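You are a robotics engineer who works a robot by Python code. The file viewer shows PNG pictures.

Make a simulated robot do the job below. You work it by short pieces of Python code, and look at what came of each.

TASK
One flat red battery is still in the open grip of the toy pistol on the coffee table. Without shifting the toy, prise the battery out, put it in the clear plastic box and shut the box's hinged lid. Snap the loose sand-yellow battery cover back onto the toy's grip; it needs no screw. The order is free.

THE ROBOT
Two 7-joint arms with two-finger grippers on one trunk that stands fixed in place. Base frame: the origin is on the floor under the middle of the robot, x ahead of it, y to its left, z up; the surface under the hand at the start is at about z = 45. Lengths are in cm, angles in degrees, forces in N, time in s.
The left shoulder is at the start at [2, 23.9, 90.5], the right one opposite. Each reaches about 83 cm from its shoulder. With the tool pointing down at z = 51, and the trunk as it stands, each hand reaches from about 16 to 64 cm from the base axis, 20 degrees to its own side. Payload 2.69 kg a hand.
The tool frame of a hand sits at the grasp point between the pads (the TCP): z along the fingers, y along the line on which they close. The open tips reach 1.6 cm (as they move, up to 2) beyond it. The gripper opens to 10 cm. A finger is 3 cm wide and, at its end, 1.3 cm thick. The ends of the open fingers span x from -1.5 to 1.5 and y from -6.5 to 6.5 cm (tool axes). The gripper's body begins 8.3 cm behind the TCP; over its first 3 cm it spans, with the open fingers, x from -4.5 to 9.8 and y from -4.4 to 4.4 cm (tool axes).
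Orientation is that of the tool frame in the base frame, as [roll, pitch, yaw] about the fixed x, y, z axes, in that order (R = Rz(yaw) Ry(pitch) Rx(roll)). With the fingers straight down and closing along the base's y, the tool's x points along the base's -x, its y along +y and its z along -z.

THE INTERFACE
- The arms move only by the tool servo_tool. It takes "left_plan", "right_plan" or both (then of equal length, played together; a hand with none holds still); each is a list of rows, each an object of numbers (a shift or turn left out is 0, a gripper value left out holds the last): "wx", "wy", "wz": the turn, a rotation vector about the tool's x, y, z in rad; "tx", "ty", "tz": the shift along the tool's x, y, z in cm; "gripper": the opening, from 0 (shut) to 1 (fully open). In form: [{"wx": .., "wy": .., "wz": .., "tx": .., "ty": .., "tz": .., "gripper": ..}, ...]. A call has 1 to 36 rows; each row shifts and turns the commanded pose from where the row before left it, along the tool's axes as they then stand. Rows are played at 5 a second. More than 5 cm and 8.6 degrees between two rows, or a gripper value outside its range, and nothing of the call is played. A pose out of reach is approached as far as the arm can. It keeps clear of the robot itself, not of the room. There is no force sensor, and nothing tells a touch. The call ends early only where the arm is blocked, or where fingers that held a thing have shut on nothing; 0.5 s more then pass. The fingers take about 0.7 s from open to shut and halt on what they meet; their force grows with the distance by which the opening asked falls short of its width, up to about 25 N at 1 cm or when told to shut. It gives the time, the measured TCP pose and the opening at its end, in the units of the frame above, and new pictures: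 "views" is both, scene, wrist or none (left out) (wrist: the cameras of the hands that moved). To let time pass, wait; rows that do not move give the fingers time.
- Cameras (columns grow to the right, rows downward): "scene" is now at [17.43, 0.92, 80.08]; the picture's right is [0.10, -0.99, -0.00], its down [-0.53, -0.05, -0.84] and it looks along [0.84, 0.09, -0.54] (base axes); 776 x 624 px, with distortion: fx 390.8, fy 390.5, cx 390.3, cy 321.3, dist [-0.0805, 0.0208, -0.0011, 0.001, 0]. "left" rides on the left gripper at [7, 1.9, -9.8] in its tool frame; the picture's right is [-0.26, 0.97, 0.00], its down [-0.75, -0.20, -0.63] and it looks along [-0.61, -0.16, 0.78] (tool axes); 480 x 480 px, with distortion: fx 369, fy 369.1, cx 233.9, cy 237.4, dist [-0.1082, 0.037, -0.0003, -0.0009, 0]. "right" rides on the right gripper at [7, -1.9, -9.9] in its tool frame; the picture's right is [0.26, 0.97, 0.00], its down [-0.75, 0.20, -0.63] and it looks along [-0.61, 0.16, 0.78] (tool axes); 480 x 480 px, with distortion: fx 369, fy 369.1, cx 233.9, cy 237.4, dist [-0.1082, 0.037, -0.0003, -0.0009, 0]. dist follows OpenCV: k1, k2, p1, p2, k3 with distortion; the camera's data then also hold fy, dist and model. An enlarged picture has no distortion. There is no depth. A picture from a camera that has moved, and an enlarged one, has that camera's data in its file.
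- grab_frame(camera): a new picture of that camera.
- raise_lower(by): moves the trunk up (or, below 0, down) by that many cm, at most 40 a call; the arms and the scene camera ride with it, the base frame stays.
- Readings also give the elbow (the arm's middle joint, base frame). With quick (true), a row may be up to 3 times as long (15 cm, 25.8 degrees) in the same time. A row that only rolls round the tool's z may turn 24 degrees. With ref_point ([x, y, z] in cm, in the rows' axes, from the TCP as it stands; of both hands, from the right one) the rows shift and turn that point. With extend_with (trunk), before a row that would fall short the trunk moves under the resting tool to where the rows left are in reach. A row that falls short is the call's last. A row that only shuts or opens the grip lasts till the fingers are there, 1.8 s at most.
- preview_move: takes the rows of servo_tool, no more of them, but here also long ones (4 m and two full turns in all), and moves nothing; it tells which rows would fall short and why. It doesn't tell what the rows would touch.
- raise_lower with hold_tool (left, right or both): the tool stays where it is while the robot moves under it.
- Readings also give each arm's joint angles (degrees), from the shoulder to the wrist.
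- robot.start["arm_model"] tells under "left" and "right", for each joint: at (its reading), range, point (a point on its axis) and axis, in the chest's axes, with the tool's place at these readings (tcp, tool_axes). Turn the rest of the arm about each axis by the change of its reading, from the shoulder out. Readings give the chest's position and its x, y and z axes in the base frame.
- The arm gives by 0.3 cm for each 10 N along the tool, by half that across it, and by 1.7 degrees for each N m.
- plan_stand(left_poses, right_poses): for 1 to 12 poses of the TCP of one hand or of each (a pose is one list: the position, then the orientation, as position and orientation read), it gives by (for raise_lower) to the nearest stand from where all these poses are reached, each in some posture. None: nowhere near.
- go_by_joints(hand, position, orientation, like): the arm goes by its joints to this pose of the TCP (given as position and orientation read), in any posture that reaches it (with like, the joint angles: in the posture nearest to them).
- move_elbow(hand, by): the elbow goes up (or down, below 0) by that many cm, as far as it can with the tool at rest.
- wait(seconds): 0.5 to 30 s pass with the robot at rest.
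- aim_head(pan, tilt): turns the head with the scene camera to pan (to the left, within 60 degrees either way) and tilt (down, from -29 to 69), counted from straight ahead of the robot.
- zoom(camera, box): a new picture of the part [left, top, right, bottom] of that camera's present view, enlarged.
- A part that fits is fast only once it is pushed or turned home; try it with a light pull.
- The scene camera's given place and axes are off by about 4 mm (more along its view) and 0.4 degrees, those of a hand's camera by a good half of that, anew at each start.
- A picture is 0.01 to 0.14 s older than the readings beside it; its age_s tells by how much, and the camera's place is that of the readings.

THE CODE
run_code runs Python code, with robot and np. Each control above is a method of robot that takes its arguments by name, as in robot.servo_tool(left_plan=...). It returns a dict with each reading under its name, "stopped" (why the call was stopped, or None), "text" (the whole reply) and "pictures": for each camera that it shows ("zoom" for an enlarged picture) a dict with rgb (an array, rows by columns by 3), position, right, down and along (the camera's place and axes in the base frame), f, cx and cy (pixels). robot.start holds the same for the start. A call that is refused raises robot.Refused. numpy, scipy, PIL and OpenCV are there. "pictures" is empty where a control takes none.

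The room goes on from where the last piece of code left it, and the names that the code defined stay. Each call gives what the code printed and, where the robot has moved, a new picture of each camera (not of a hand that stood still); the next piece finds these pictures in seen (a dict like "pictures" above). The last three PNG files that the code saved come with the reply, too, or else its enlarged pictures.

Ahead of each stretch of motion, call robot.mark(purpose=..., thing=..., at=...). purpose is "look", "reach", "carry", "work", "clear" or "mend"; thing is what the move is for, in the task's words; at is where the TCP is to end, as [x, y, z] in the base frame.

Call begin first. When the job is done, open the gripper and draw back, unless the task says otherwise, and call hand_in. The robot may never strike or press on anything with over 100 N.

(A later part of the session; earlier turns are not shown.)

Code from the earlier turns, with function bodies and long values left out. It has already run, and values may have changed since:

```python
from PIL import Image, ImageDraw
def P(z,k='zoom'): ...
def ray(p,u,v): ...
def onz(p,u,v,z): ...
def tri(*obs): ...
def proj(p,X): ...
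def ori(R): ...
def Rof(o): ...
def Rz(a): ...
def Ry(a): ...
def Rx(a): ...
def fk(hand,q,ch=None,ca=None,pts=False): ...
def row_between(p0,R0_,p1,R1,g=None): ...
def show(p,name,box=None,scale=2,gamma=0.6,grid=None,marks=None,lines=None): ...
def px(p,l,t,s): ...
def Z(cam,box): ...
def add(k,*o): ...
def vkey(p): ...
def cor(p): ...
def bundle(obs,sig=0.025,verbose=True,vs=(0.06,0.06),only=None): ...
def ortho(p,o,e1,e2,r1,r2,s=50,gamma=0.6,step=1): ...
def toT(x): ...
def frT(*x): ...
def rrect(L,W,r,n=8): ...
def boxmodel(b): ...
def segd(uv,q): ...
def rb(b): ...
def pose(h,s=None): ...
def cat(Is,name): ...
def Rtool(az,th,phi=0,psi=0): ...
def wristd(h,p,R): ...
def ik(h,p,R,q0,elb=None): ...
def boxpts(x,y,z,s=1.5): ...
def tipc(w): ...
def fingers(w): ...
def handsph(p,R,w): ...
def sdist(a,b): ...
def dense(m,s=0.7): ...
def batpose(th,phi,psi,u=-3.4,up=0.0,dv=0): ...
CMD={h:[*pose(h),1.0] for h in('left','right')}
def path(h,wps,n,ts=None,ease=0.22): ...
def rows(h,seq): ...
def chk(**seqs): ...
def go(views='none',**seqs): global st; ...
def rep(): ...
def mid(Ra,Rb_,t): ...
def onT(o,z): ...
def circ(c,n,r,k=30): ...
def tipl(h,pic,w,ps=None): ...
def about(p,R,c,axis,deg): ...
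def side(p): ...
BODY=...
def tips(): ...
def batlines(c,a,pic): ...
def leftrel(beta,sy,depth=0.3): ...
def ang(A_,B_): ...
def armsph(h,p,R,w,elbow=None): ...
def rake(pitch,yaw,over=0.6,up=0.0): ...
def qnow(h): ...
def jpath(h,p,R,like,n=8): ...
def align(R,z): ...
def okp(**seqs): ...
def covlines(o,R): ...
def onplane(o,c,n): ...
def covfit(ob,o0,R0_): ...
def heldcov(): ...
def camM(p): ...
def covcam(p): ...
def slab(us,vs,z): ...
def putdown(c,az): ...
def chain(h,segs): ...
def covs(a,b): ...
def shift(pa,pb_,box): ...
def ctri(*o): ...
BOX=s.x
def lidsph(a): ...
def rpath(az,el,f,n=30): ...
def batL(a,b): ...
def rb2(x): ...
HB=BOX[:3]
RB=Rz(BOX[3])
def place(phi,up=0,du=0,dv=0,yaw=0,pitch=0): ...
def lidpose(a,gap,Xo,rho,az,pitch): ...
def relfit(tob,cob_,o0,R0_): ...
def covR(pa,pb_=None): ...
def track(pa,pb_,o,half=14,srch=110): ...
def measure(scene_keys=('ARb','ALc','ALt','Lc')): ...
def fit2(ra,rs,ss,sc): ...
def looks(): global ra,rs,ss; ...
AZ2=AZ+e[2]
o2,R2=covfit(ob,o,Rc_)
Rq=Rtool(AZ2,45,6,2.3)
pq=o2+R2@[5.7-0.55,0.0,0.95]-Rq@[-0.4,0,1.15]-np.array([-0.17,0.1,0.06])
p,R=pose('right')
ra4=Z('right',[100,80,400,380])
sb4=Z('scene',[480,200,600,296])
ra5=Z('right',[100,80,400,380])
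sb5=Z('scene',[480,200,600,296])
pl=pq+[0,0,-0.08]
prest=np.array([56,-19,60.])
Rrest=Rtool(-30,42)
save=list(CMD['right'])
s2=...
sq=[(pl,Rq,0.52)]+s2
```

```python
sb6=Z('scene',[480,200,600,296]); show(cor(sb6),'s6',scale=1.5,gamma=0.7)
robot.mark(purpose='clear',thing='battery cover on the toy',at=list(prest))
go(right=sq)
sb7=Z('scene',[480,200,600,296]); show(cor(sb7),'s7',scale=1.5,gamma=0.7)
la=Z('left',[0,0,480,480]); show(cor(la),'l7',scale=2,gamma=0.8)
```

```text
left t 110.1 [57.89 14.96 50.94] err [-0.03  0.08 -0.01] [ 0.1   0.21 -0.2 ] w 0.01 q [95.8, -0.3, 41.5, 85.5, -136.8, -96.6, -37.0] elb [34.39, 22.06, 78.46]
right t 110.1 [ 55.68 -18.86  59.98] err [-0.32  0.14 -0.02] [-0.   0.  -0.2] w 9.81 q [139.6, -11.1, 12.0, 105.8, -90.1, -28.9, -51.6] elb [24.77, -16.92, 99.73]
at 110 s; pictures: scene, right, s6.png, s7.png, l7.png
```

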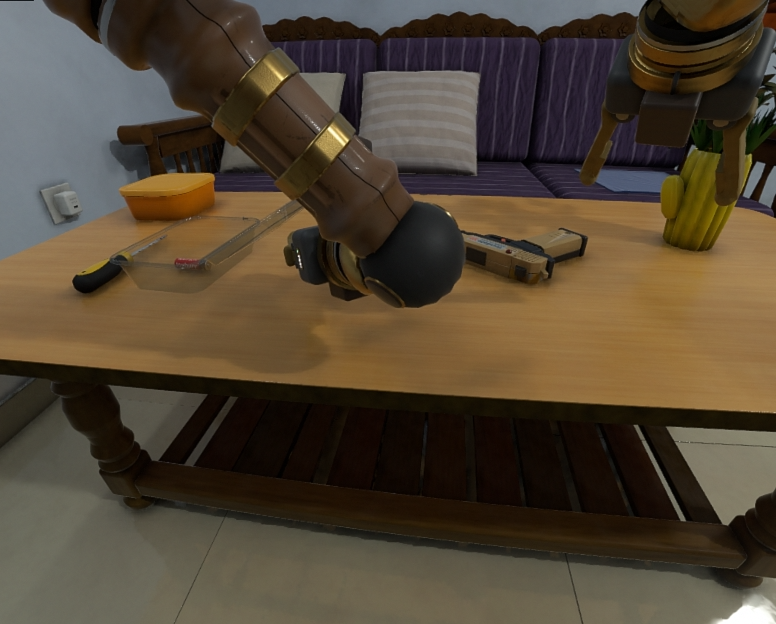

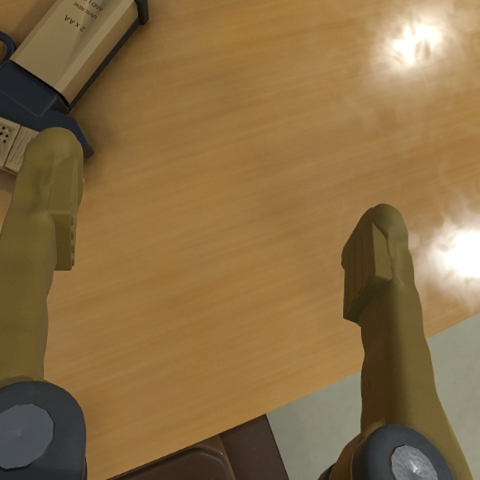

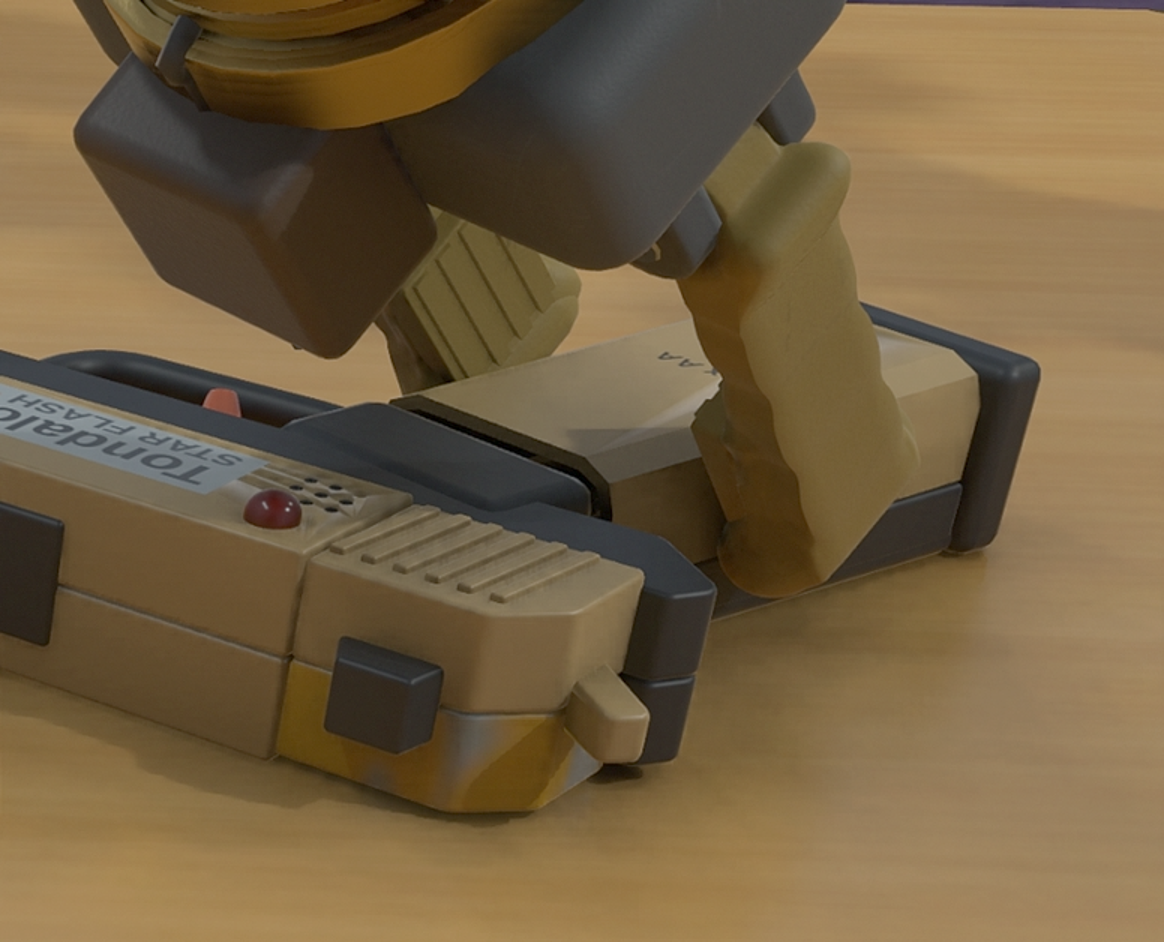

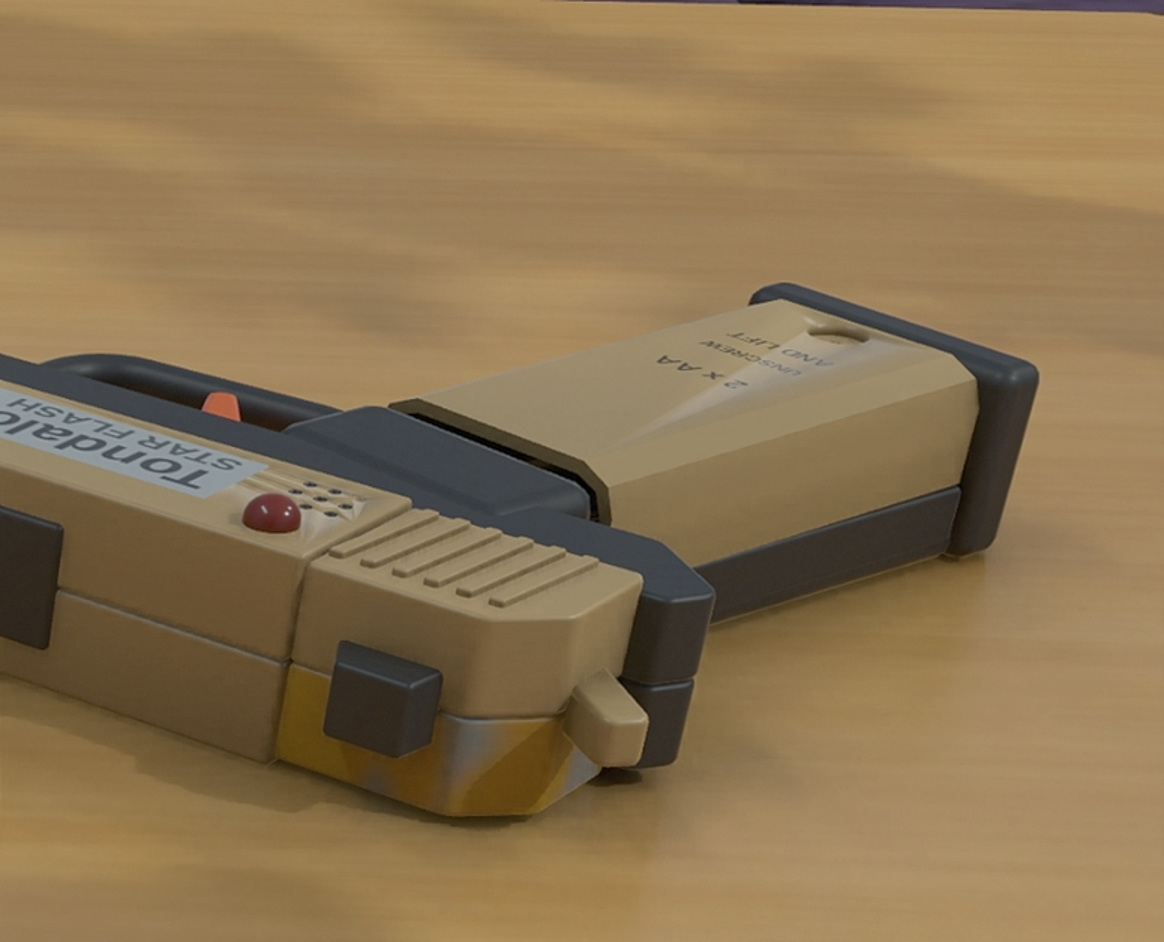

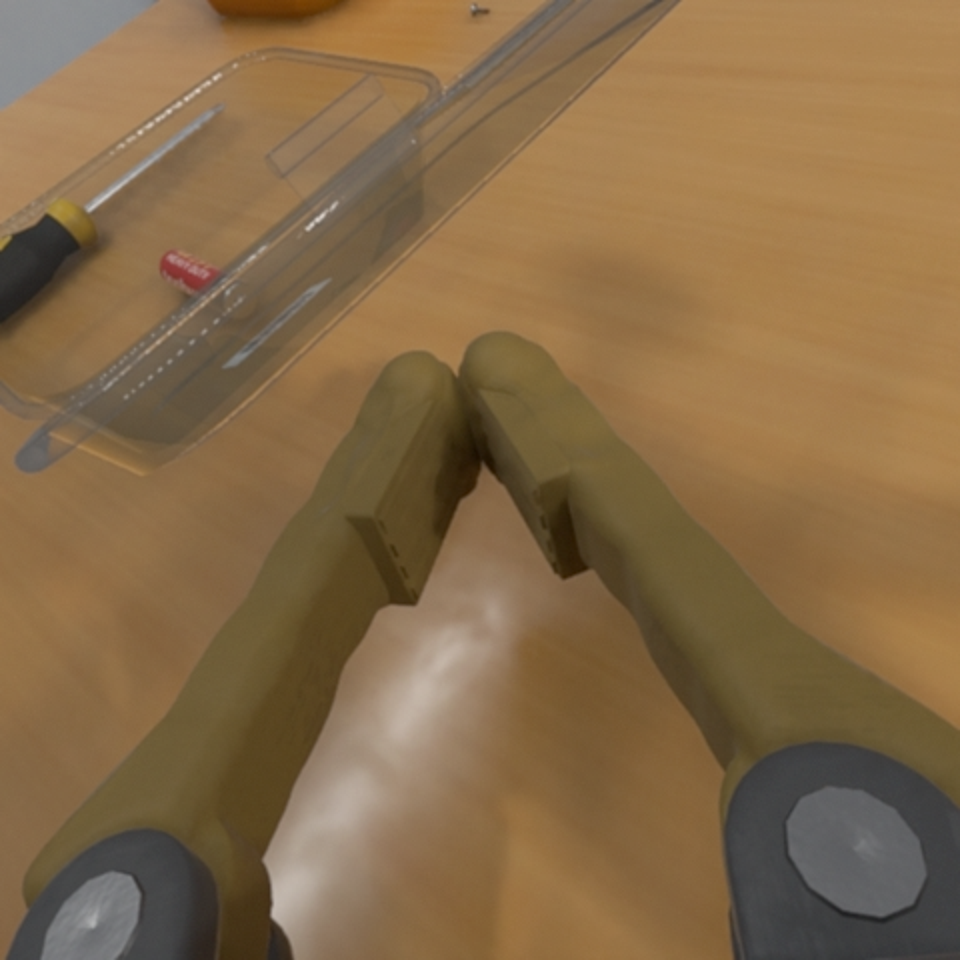

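```python
print(BOX,HB,RB); print(BODY)
sb8=Z('scene',[90,140,330,333]); show(cor(sb8),'s8',scale=1.5,gamma=0.8)
```

```text
[ 62.59  26.37  49.2   -4.83  17.58  12.37 148.67] [62.59 26.37 49.2 ] [[ 1.    0.08  0.  ]
 [-0.08  1.   -0.  ]
 [-0.    0.    1.  ]]
[[ -4.5   -3.8  -12.     0.  ]
 [ -4.5   -3.8  -10.15   0.  ]
 [ -4.5   -3.8   -8.3    0.  ]
 [ -2.91  -3.8  -12.     0.  ]
 [ -2.91  -3.8  -10.15   0.  ]
 [ -2.91  -3.8   -8.3    0.  ]
 [ -1.32  -3.8  -12.     0.  ]
 [ -1.32  -3.8  -10.15   0.  ]
 [ -1.32  -3.8   -8.3    0.  ]
 [  0.27  -3.8  -12.     0.  ]
 [  0.27  -3.8  -10.15   0.  ]
 [  0.27  -3.8   -8.3    0.  ]
 [  1.86  -3.8  -12.     0.  ]
 [  1.86  -3.8  -10.15   0.  ]
 [  1.86  -3.8   -8.3    0.  ]
 [  3.44  -3.8  -12.     0.  ]
 [  3.44  -3.8  -10.15   0.  ]
 [  3.44  -3.8   -8.3    0.  ]
 [  5.03  -3.8  -12.     0.  ]
 [  5.03  -3.8  -10.15   0.  ]
 [  5.03  -3.8   -8.3    0.  ]
 [  6.62  -3.8  -12.     0.  ]
 [  6.62  -3.8  -10.15   0.  ]
 [  6.62  -3.8   -8.3    0.  ]
 [  8.21  -3.8  -12.     0.  ]
 [  8.21  -3.8  -10.15   0.  ]
 [  8.21  -3.8   -8.3    0.  ]
 [  9.8   -3.8  -12.     0.  ]
 [  9.8   -3.8  -10.15   0.  ]
 [  9.8   -3.8   -8.3    0.  ]
 [ -4.5   -2.28 -12.     0.  ]
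 [ -4.5   -2.28 -10.15   0.  ]
 [ -4.5   -2.28  -8.3    0.  ]
 [ -2.91  -2.28 -12.     0.  ]
 [ -2.91  -2.28  -8.3    0.  ]
 [ -1.32  -2.28 -12.     0.  ]
 [ -1.32  -2.28  -8.3    0.  ]
 [  0.27  -2.28 -12.     0.  ]
 [  0.27  -2.28  -8.3    0.  ]
 [  1.86  -2.28 -12.     0.  ]
 [  1.86  -2.28  -8.3    0.  ]
 [  3.44  -2.28 -12.     0.  ]
 [  3.44  -2.28  -8.3    0.  ]
 [  5.03  -2.28 -12.     0.  ]
 [  5.03  -2.28  -8.3    0.  ]
 [  6.62  -2.28 -12.     0.  ]
 [  6.62  -2.28  -8.3    0.  ]
 [  8.21  -2.28 -12.     0.  ]
 [  8.21  -2.28  -8.3    0.  ]
 [  9.8   -2.28 -12.     0.  ]
 [  9.8   -2.28 -10.15   0.  ]
 [  9.8   -2.28  -8.3    0.  ]
 [ -4.5   -0.76 -12.     0.  ]
 [ -4.5   -0.76 -10.15   0.  ]
 [ -4.5   -0.76  -8.3    0.  ]
 [ -2.91  -0.76 -12.     0.  ]
 [ -2.91  -0.76  -8.3    0.  ]
 [ -1.32  -0.76 -12.     0.  ]
 [ -1.32  -0.76  -8.3    0.  ]
 [  0.27  -0.76 -12.     0.  ]
 [  0.27  -0.76  -8.3    0.  ]
 [  1.86  -0.76 -12.     0.  ]
 [  1.86  -0.76  -8.3    0.  ]
 [  3.44  -0.76 -12.     0.  ]
 [  3.44  -0.76  -8.3    0.  ]
 [  5.03  -0.76 -12.     0.  ]
 [  5.03  -0.76  -8.3    0.  ]
 [  6.62  -0.76 -12.     0.  ]
 [  6.62  -0.76  -8.3    0.  ]
 [  8.21  -0.76 -12.     0.  ]
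 [  8.21  -0.76  -8.3    0.  ]
 [  9.8   -0.76 -12.     0.  ]
 [  9.8   -0.76 -10.15   0.  ]
 [  9.8   -0.76  -8.3    0.  ]
 [ -4.5    0.76 -12.     0.  ]
 [ -4.5    0.76 -10.15   0.  ]
 [ -4.5    0.76  -8.3    0.  ]
 [ -2.91   0.76 -12.     0.  ]
 [ -2.91   0.76  -8.3    0.  ]
 [ -1.32   0.76 -12.     0.  ]
 [ -1.32   0.76  -8.3    0.  ]
 [  0.27   0.76 -12.     0.  ]
 [  0.27   0.76  -8.3    0.  ]
 [  1.86   0.76 -12.     0.  ]
 [  1.86   0.76  -8.3    0.  ]
 [  3.44   0.76 -12.     0.  ]
 [  3.44   0.76  -8.3    0.  ]
 [  5.03   0.76 -12.     0.  ]
 [  5.03   0.76  -8.3    0.  ]
 [  6.62   0.76 -12.     0.  ]
 [  6.62   0.76  -8.3    0.  ]
 [  8.21   0.76 -12.     0.  ]
 [  8.21   0.76  -8.3    0.  ]
 [  9.8    0.76 -12.     0.  ]
 [  9.8    0.76 -10.15   0.  ]
 [  9.8    0.76  -8.3    0.  ]
 [ -4.5    2.28 -12.     0.  ]
 [ -4.5    2.28 -10.15   0.  ]
 [ -4.5    2.28  -8.3    0.  ]
 [ -2.91   2.28 -12.     0.  ]
 [ -2.91   2.28  -8.3    0.  ]
 [ -1.32   2.28 -12.     0.  ]
 [ -1.32   2.28  -8.3    0.  ]
 [  0.27   2.28 -12.     0.  ]
 [  0.27   2.28  -8.3    0.  ]
 [  1.86   2.28 -12.     0.  ]
 [  1.86   2.28  -8.3    0.  ]
 [  3.44   2.28 -12.     0.  ]
 [  3.44   2.28  -8.3    0.  ]
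 [  5.03   2.28 -12.     0.  ]
 [  5.03   2.28  -8.3    0.  ]
 [  6.62   2.28 -12.     0.  ]
 [  6.62   2.28  -8.3    0.  ]
 [  8.21   2.28 -12.     0.  ]
 [  8.21   2.28  -8.3    0.  ]
 [  9.8    2.28 -12.     0.  ]
 [  9.8    2.28 -10.15   0.  ]
 [  9.8    2.28  -8.3    0.  ]
 [ -4.5    3.8  -12.     0.  ]
 [ -4.5    3.8  -10.15   0.  ]
 [ -4.5    3.8   -8.3    0.  ]
 [ -2.91   3.8  -12.     0.  ]
 [ -2.91   3.8  -10.15   0.  ]
 [ -2.91   3.8   -8.3    0.  ]
 [ -1.32   3.8  -12.     0.  ]
 [ -1.32   3.8  -10.15   0.  ]
 [ -1.32   3.8   -8.3    0.  ]
 [  0.27   3.8  -12.     0.  ]
 [  0.27   3.8  -10.15   0.  ]
 [  0.27   3.8   -8.3    0.  ]
 [  1.86   3.8  -12.     0.  ]
 [  1.86   3.8  -10.15   0.  ]
 [  1.86   3.8   -8.3    0.  ]
 [  3.44   3.8  -12.     0.  ]
 [  3.44   3.8  -10.15   0.  ]
 [  3.44   3.8   -8.3    0.  ]
 [  5.03   3.8  -12.     0.  ]
 [  5.03   3.8  -10.15   0.  ]
 [  5.03   3.8   -8.3    0.  ]
 [  6.62   3.8  -12.     0.  ]
 [  6.62   3.8  -10.15   0.  ]
 [  6.62   3.8   -8.3    0.  ]
 [  8.21   3.8  -12.     0.  ]
 [  8.21   3.8  -10.15   0.  ]
 [  8.21   3.8   -8.3    0.  ]
 [  9.8    3.8  -12.     0.  ]
 [  9.8    3.8  -10.15   0.  ]
 [  9.8    3.8   -8.3    0.  ]
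 [  0.     0.   -13.     4.  ]
 [  0.     0.   -14.5    4.  ]
 [  0.     0.   -16.     4.  ]
 [  0.     0.   -17.5    4.  ]
 [  0.     0.   -20.5    4.6 ]]
at 110 s; pictures: s8.png
```

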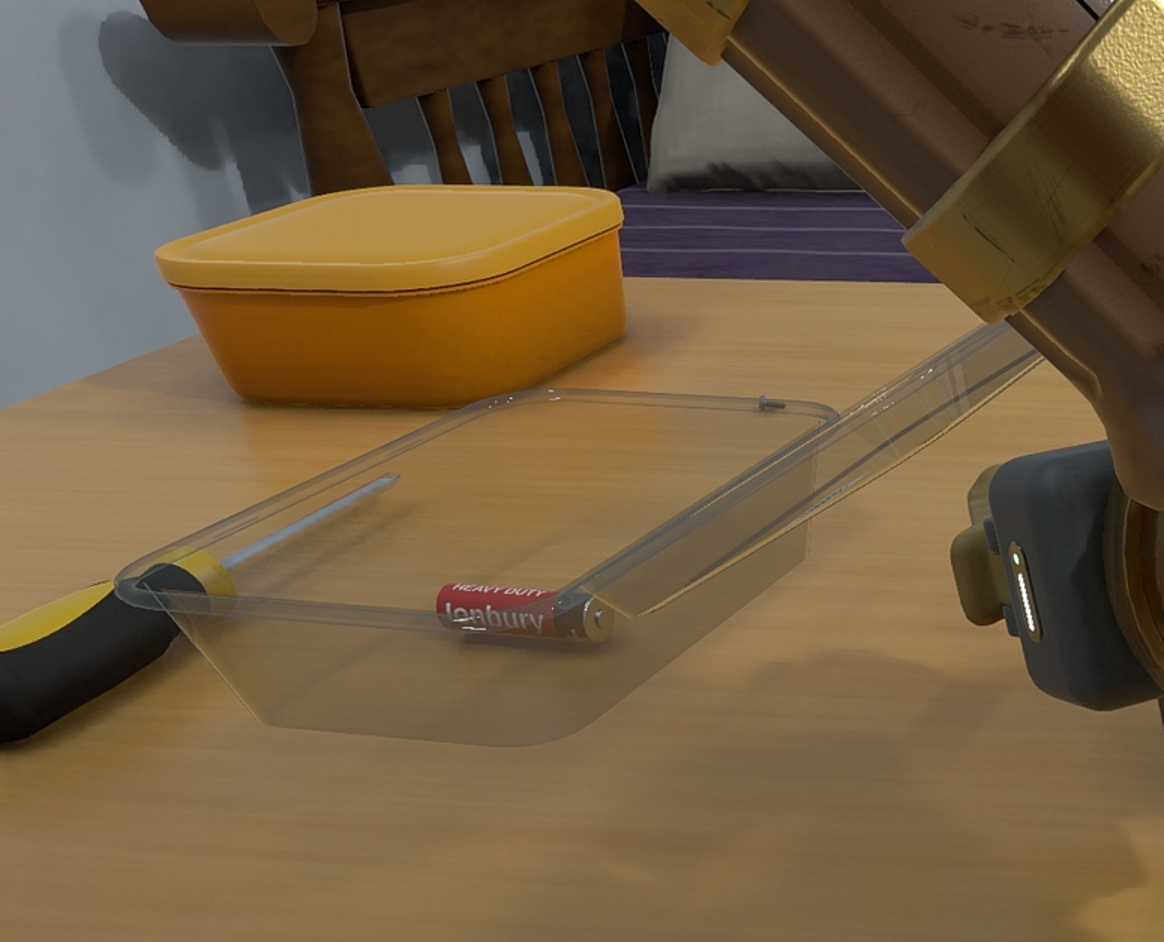

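```python
q=px(cor(sb8),0,0,1.5)
for xy in [(268,723),(400,738),(520,746),(590,725),(700,643),(806,562)]:
    w=onz(*q(*xy),45.0); print(xy,RB.T@(w-HB))
A0=BOX[6]
def arc(a,gap=0):
    s=(A0-a)/A0
    return lidpose(a,gap,-3+3.4*min(1,s*1.3),10.3+0.3*s,45-3*s,15+47*s)
for a in [A0,140,130,120,110,100,90,70,50,30,10,0]:
    p,R=arc(a); H=handsph(p,R,0); nb=len(fingers(0))
    print(round(a),p,round(wristd('left',p,R),1),'fing',round(sdist(H[:nb],lidsph(a)),2),'body',round(sdist(H[nb:],lidsph(a)),2))
sq=[(*arc(A0,0.6),0.0)]+[(*arc(a),0.0) for a in np.linspace(A0-2,0,24)]
chk(left=sq)
```

```text
(268, 723) [-7.13 10.16 -4.2 ]
(400, 738) [-7.24  6.05 -4.2 ]
(520, 746) [-7.05  2.62 -4.2 ]
(590, 725) [-5.62  1.52 -4.2 ]
(700, 643) [-0.27  1.44 -4.2 ]
(806, 562) [ 6.08  1.42 -4.2 ]
149 [57.99 15.66 52.23] 50.2 fing 0.08 body 4.72
140 [58.29 16.15 53.79] 49.4 fing 0.03 body 4.73
130 [58.67 17.   55.5 ] 48.6 fing 0.08 body 4.83
120 [59.08 18.15 57.04] 47.9 fing 0.2 body 4.96
110 [59.51 19.56 58.37] 47.4 fing 0.06 body 5.14
100 [59.97 21.21 59.43] 47.2 fing 0.02 body 5.4
90 [60.44 23.02 60.18] 47.2 fing 0.11 body 5.69
70 [61.41 26.94 60.61] 48.0 fing 0.04 body 6.18
50 [62.38 30.69 59.64] 49.6 fing 0.03 body 6.71
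30 [63.16 33.77 57.5 ] 51.7 fing 0.2 body 7.09
10 [63.41 35.97 54.36] 53.8 fing 0.13 body 7.3
0 [63.5  36.61 52.53] 54.9 fing 0.11 body 7.25
left 25 max step 1.31 2.02 wrist 54.92
every row is in reach
arm-arm [11.7 11.4 11.  10.9 11.2 11.6 11.9 12.5 13.4 14.5 15.8 17.3 18.9 20.5
 22.1 23.8 25.4 26.9 28.4 29.8 31.1 32.4 33.5 34.6 35.3]
left box [ 0.7 -0.3 -0.7 -0.8 -0.7 -0.1  1.2  2.4  3.6  4.6  5.2  5.7  6.2  6.8
  7.4  8.1  8.8  8.8  8.8  7.7  6.5  5.3  4.1  2.9  1.7] low 49.52
at 110 s; pictures: scene
```

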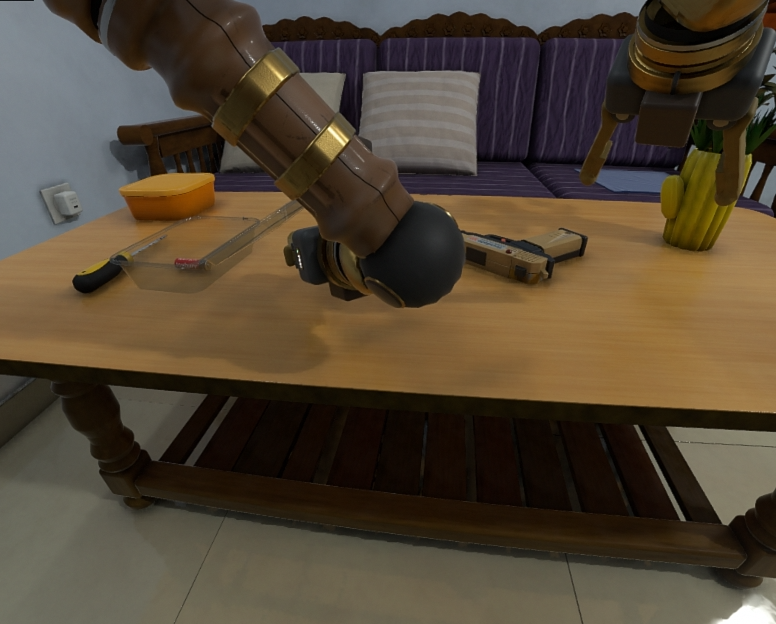

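```python
sq=[(*arc(A0,0.9),0.0),(*arc(A0,0.1),0.0)]+[(*arc(a),0.0) for a in [144,138,131,124,117,110,104,100]]
okp(left=sq)
robot.mark(purpose='work',thing="the box's hinged lid: swing it shut",at=list(sq[-1][0]))
go(left=sq)
def boxview(a,name,box=[70,110,330,319]):
    b=BOX.copy(); b[6]=a; m=boxmodel(b)
    s=Z('scene',box); show(cor(s),'s'+name,scale=1.5,gamma=0.8,lines=[m[0],(m[1],(255,0,0))])
    l=Z('left',[0,0,480,480]); show(cor(l),'l'+name,scale=2,gamma=0.8,lines=[m[0],(m[1],(255,0,0))])
    return s,l
s9,l9=boxview(100,'9')
```

```text
left t 112.7 [59.77 21.3  59.39] err [-0.2   0.09 -0.04] [-0.16 -0.12 -0.14] w 0.01 q [111.6, 17.5, 47.6, 97.1, -128.0, -83.1, -51.6] elb [31.91, 31.45, 86.78]
right t 112.7 [ 55.73 -18.85  59.93] err [-0.27  0.15 -0.07] [-0.   0.  -0.2] w 9.81 q [139.5, -11.2, 11.9, 105.6, -90.1, -28.8, -51.6] elb [24.74, -17.07, 99.55]
at 113 s; pictures: scene, left, s9.png, l9.png
```

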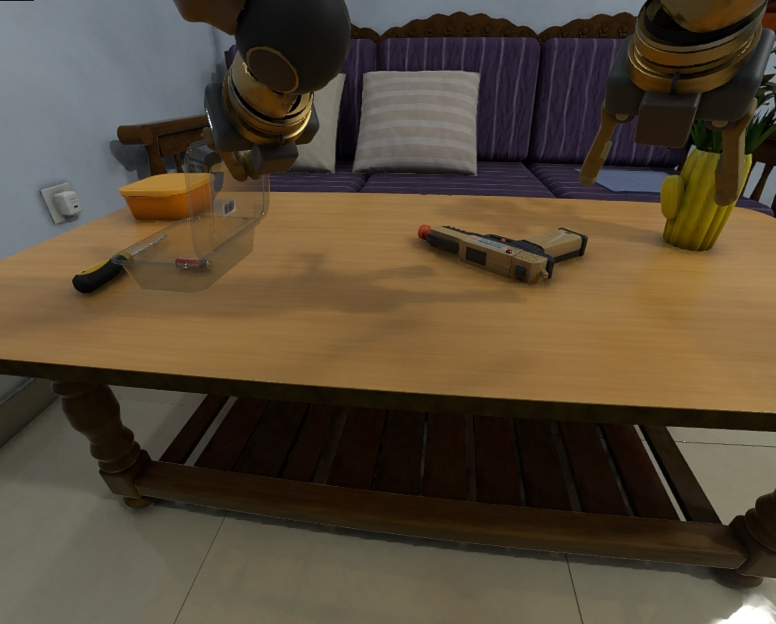

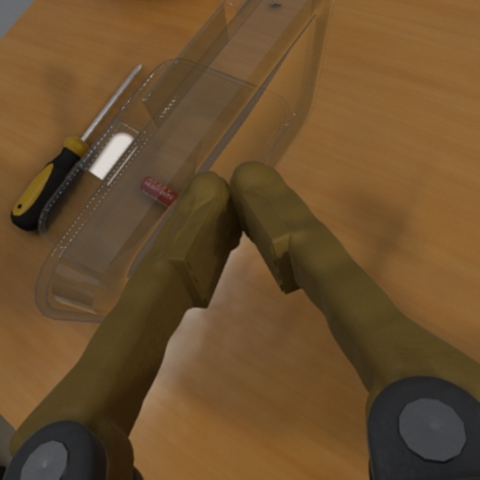

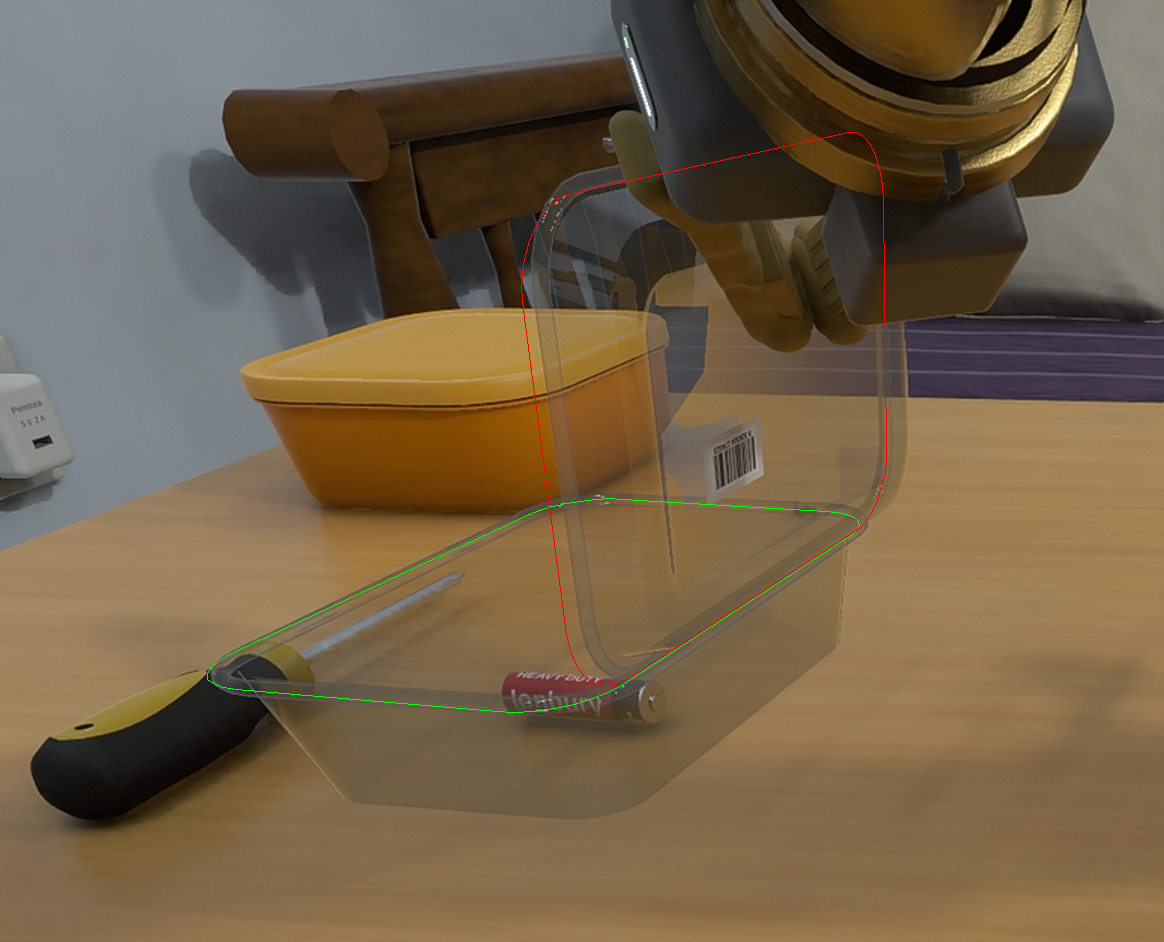

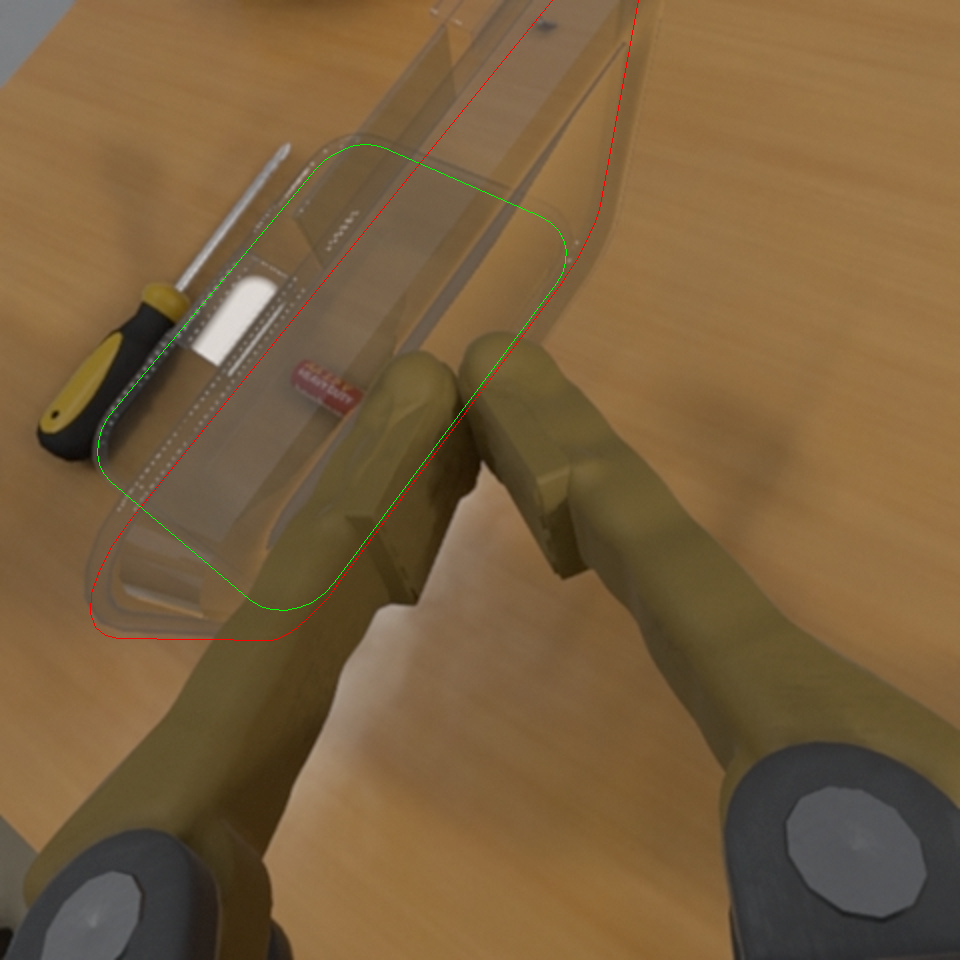

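```python
sq=[(*arc(a),0.0) for a in [96,89,81,72,63,54,45,36,28,21,15,12]]
okp(left=sq)
robot.mark(purpose='work',thing="the box's hinged lid: swing it shut",at=list(sq[-1][0]))
go(left=sq)
s10,l10=boxview(12,'10',box=[90,170,280,323])
```

```text
left t 115.4 [63.36 35.88 54.83] err [-0.03  0.08  0.12] [ 0.06 -0.22  0.03] w 0.01 q [108.3, 36.7, 49.9, 77.8, -103.8, -58.1, -93.9] elb [28.67, 41.53, 84.09]
right t 115.4 [ 55.73 -18.84  59.94] err [-0.27  0.16 -0.06] [-0.   0.  -0.2] w 9.81 q [139.5, -11.2, 11.9, 105.6, -90.1, -28.8, -51.6] elb [24.74, -17.07, 99.55]
at 115 s; pictures: scene, left, s10.png, l10.png
```

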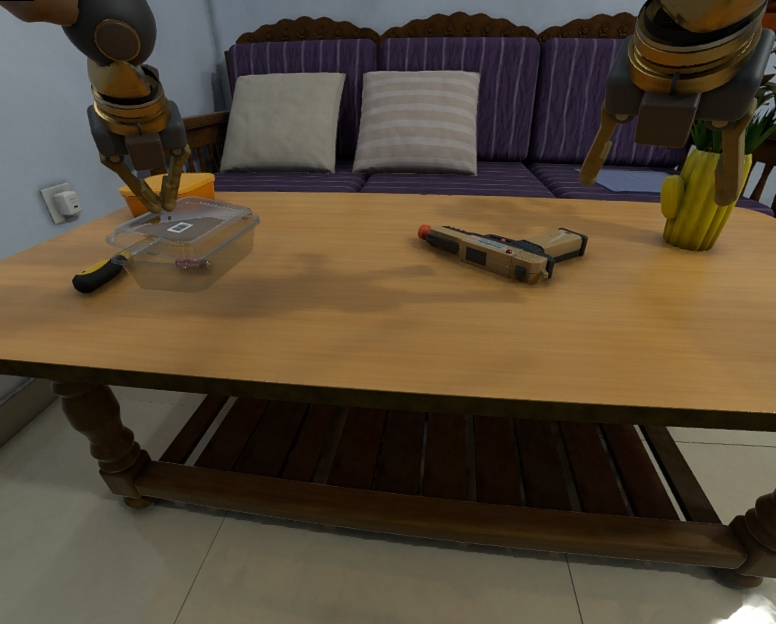

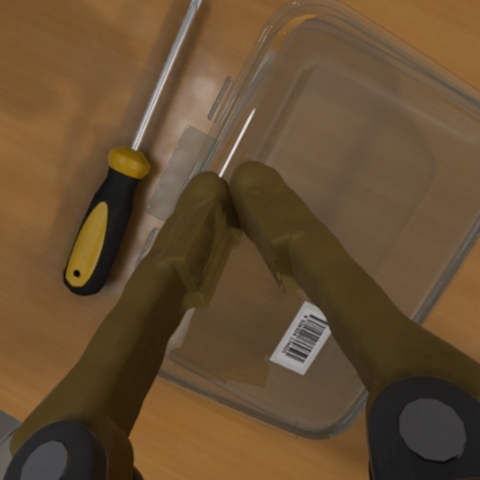

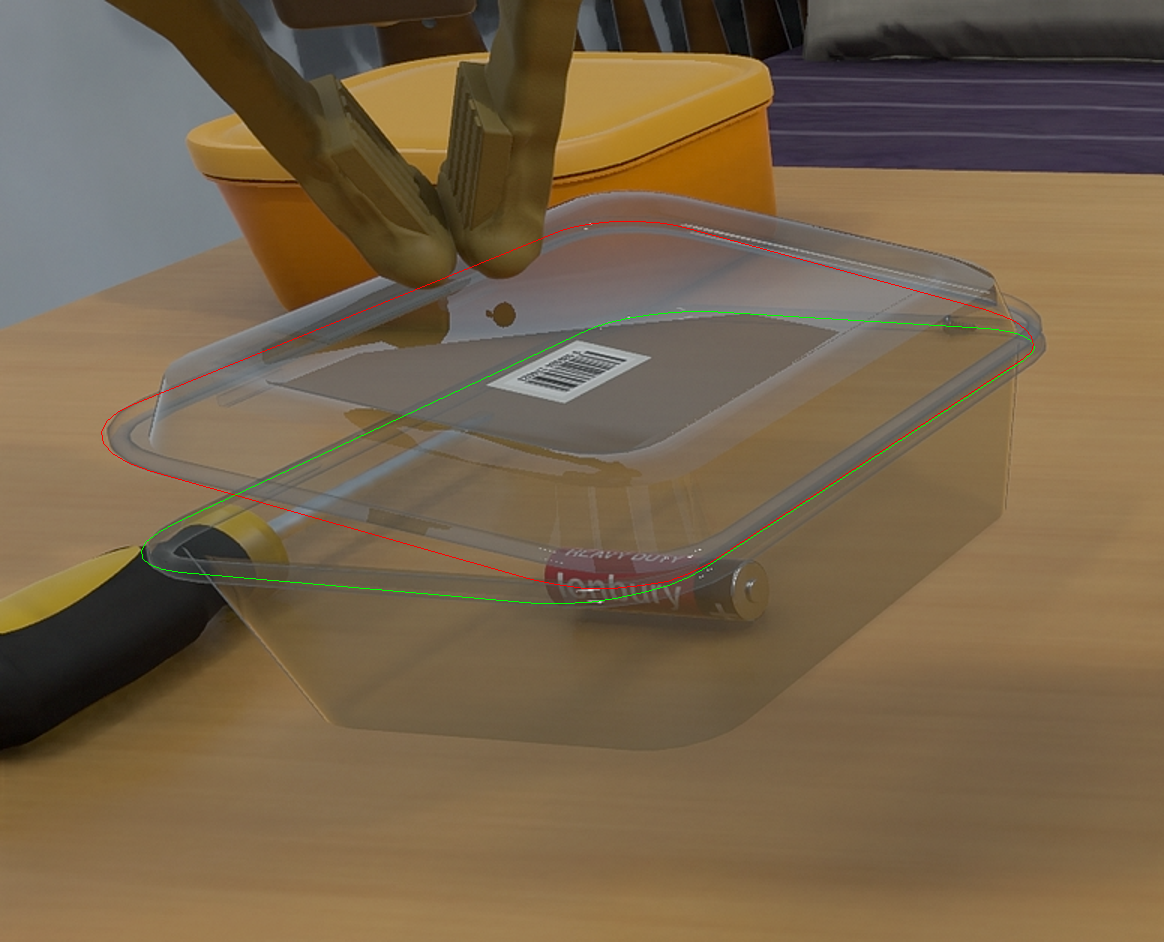

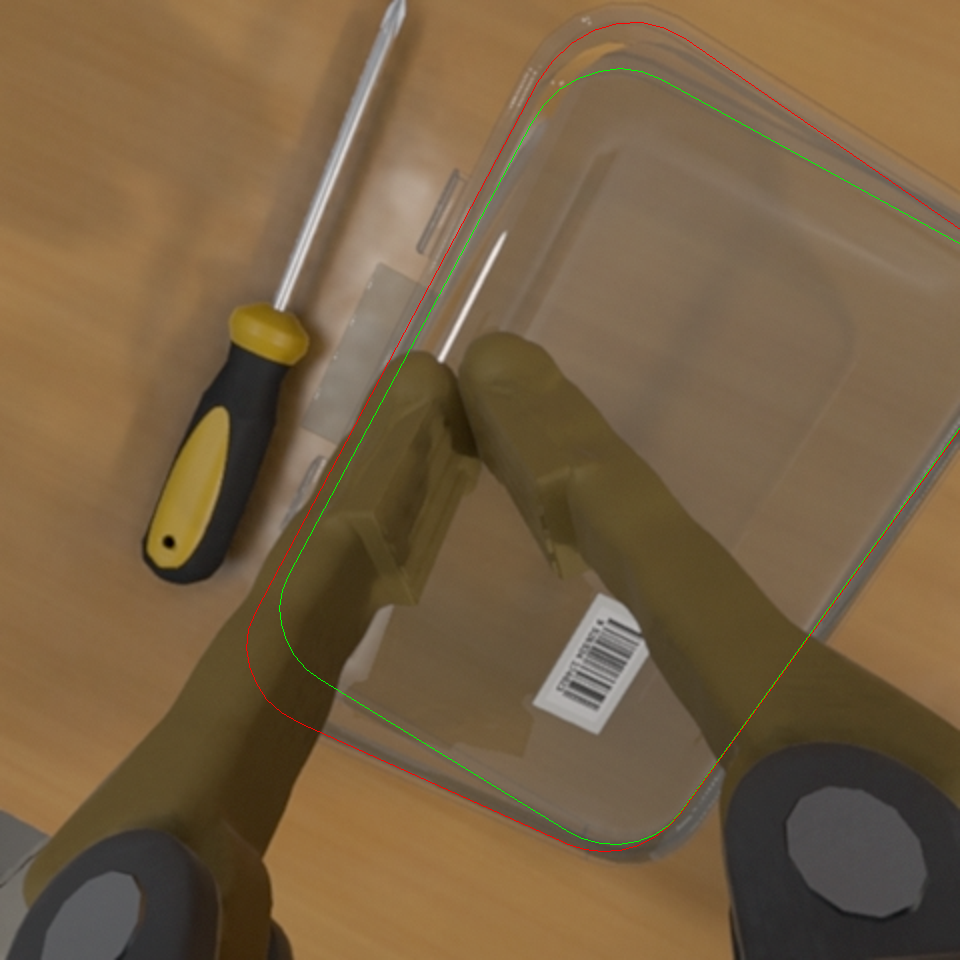

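```python
sq=[(*arc(9),0.0),(*arc(5),0.0),(*arc(2),0.0),(*arc(0),0.0),(*arc(0,-0.2),0.0),(*arc(0,-0.35),0.0)]
okp(left=sq)
robot.mark(purpose='work',thing="the box's hinged lid: press it home",at=list(sq[-1][0]))
go(left=sq)
s11=Z('scene',[90,170,280,323]); show(cor(s11),'s11',scale=1.5,gamma=0.8)
s11b=Z('scene',[100,210,200,290]); show(cor(s11b),'s11b',scale=1.5,gamma=0.8)
l11=Z('left',[80,20,380,320]); show(cor(l11),'l11',scale=2,gamma=0.8)
```

```text
left t 116.7 [63.52 36.62 52.77] err [0.02 0.01 0.59] [ 0.05 -0.21  0.08] w 0.01 q [105.5, 36.3, 50.5, 73.1, -98.9, -56.5, -99.6] elb [28.82, 41.29, 82.8]
right t 116.7 [ 55.68 -18.87  59.99] err [-0.32  0.13 -0.01] [-0.05 -0.09 -0.3 ] w 9.81 q [139.4, -11.2, 11.9, 105.6, -90.2, -28.8, -51.6] elb [24.74, -17.07, 99.55]
at 117 s; pictures: scene, left, s11.png, s11b.png, l11.png
```

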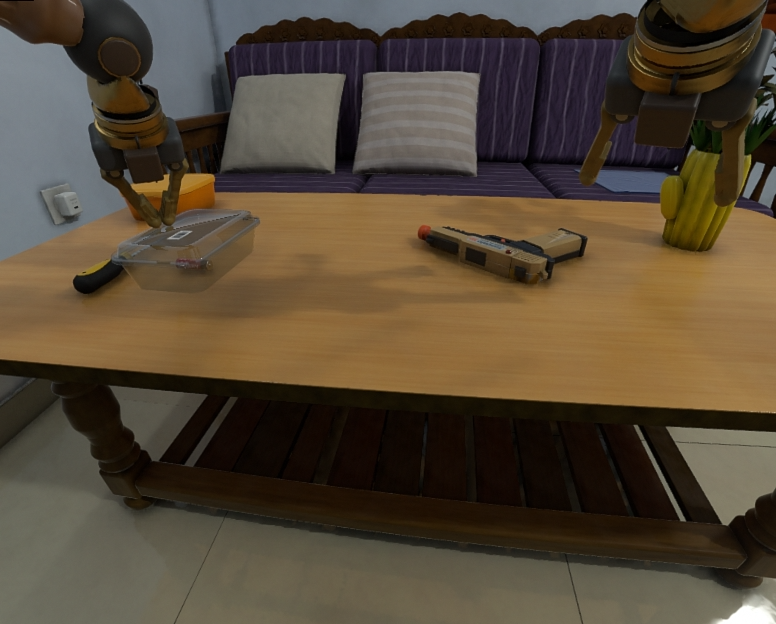

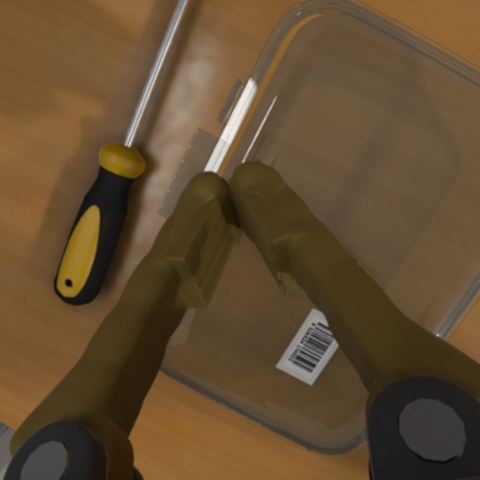

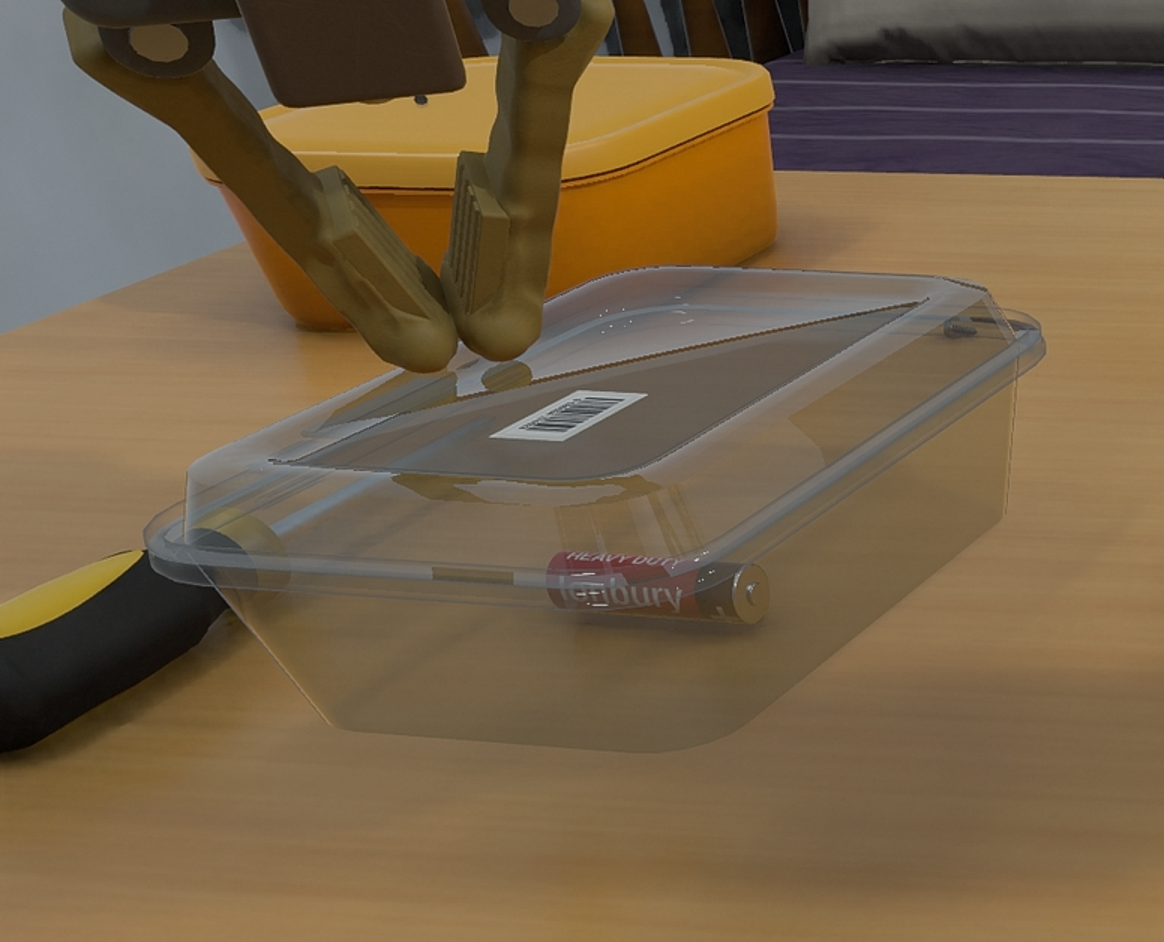

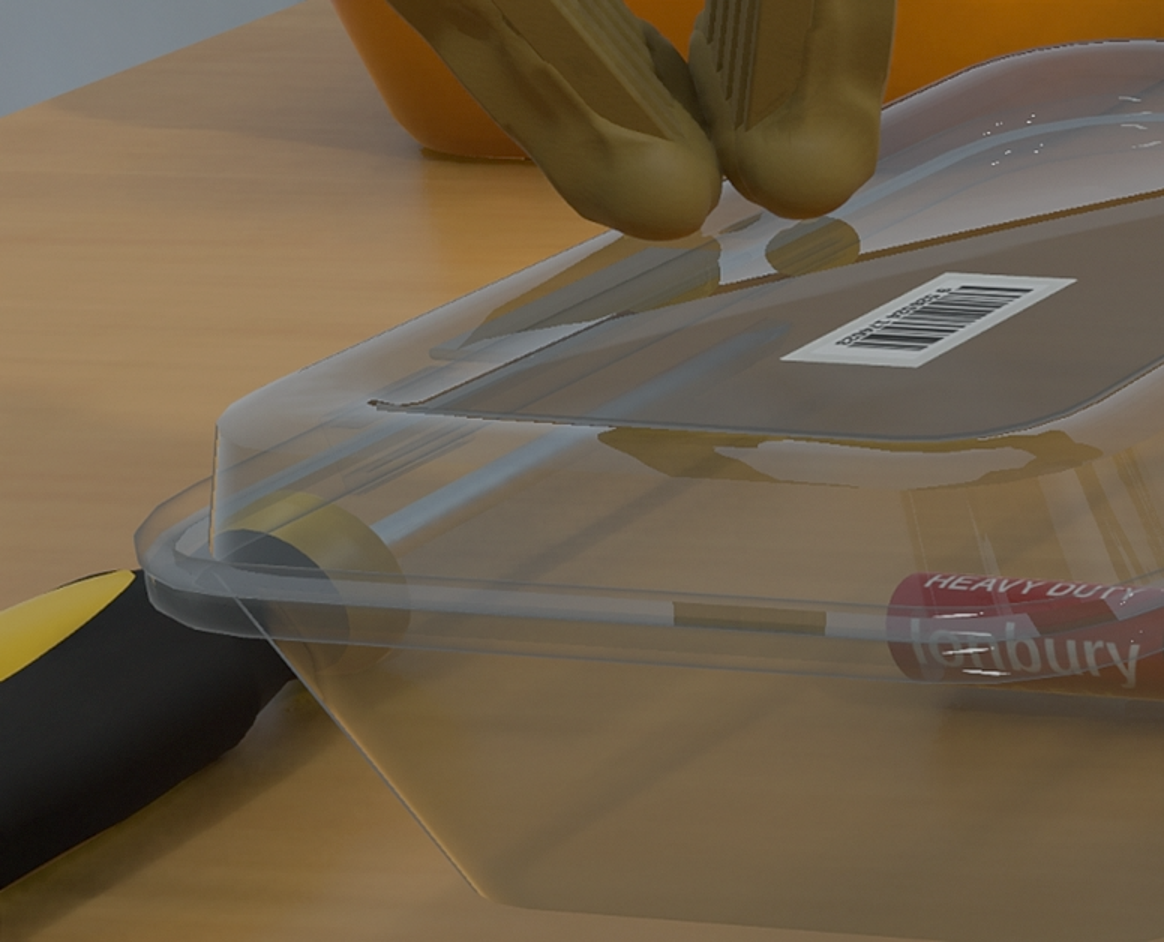

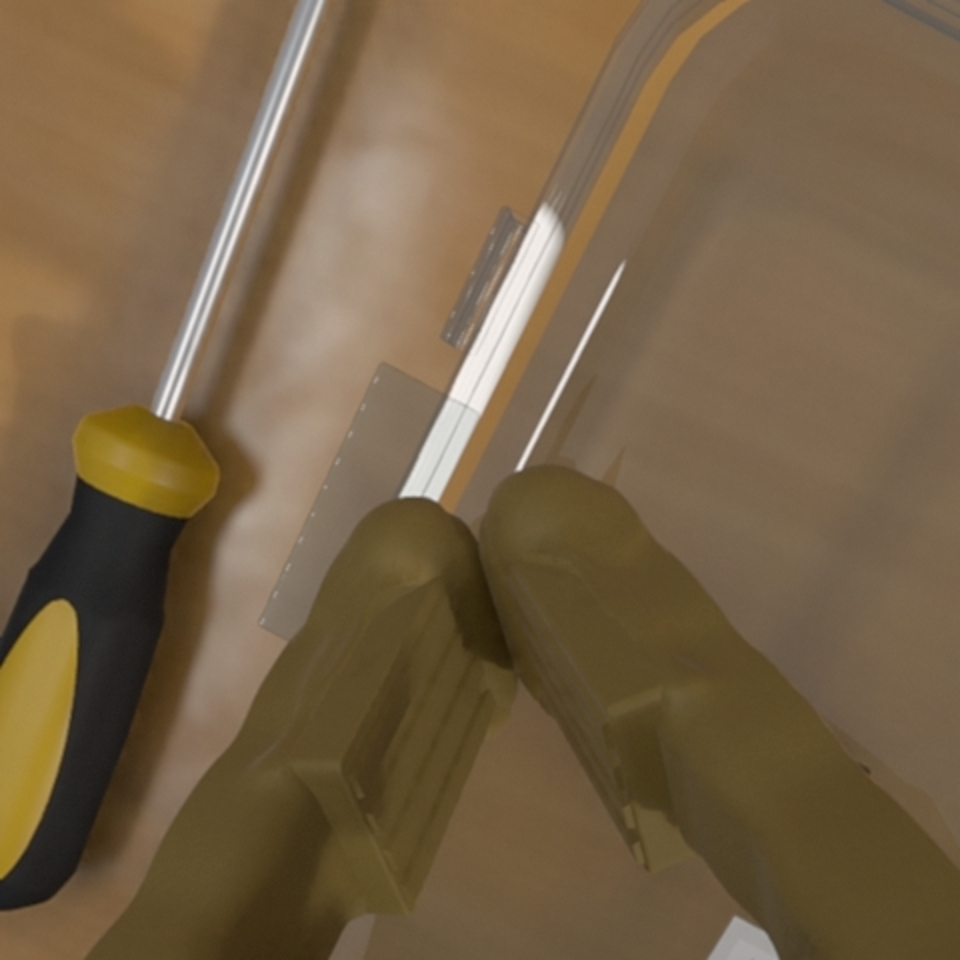

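```python
def avgz(cam,box,n=3):
    ps=[Z(cam,box) for _ in range(n)]; p=dict(ps[0]); p['rgb']=np.mean([q['rgb'] for q in ps],0); return p
def enh(p,name,box,scale):
    l,t,r,b=box; im=p['rgb'][t:b,l:r].astype(float); lo,hi=np.percentile(im,0.5),np.percentile(im,99.5)
    Image.fromarray((np.clip((im-lo)/(hi-lo),0,1)*255).astype(np.uint8)).resize((int((r-l)*scale),int((b-t)*scale)),Image.BICUBIC).save(name+'.png')
s12=avgz('scene',[100,205,220,301]); enh(s12,'s12',[40,220,776,460],2)
l12=avgz('left',[200,60,280,140]); enh(l12,'l12',[0,0,480,480],2)
l12b=avgz('left',[260,0,360,100]); enh(l12b,'l12b',[0,0,480,480],2)
```

```text
at 117 s; pictures: s12.png, l12.png, l12b.png
```

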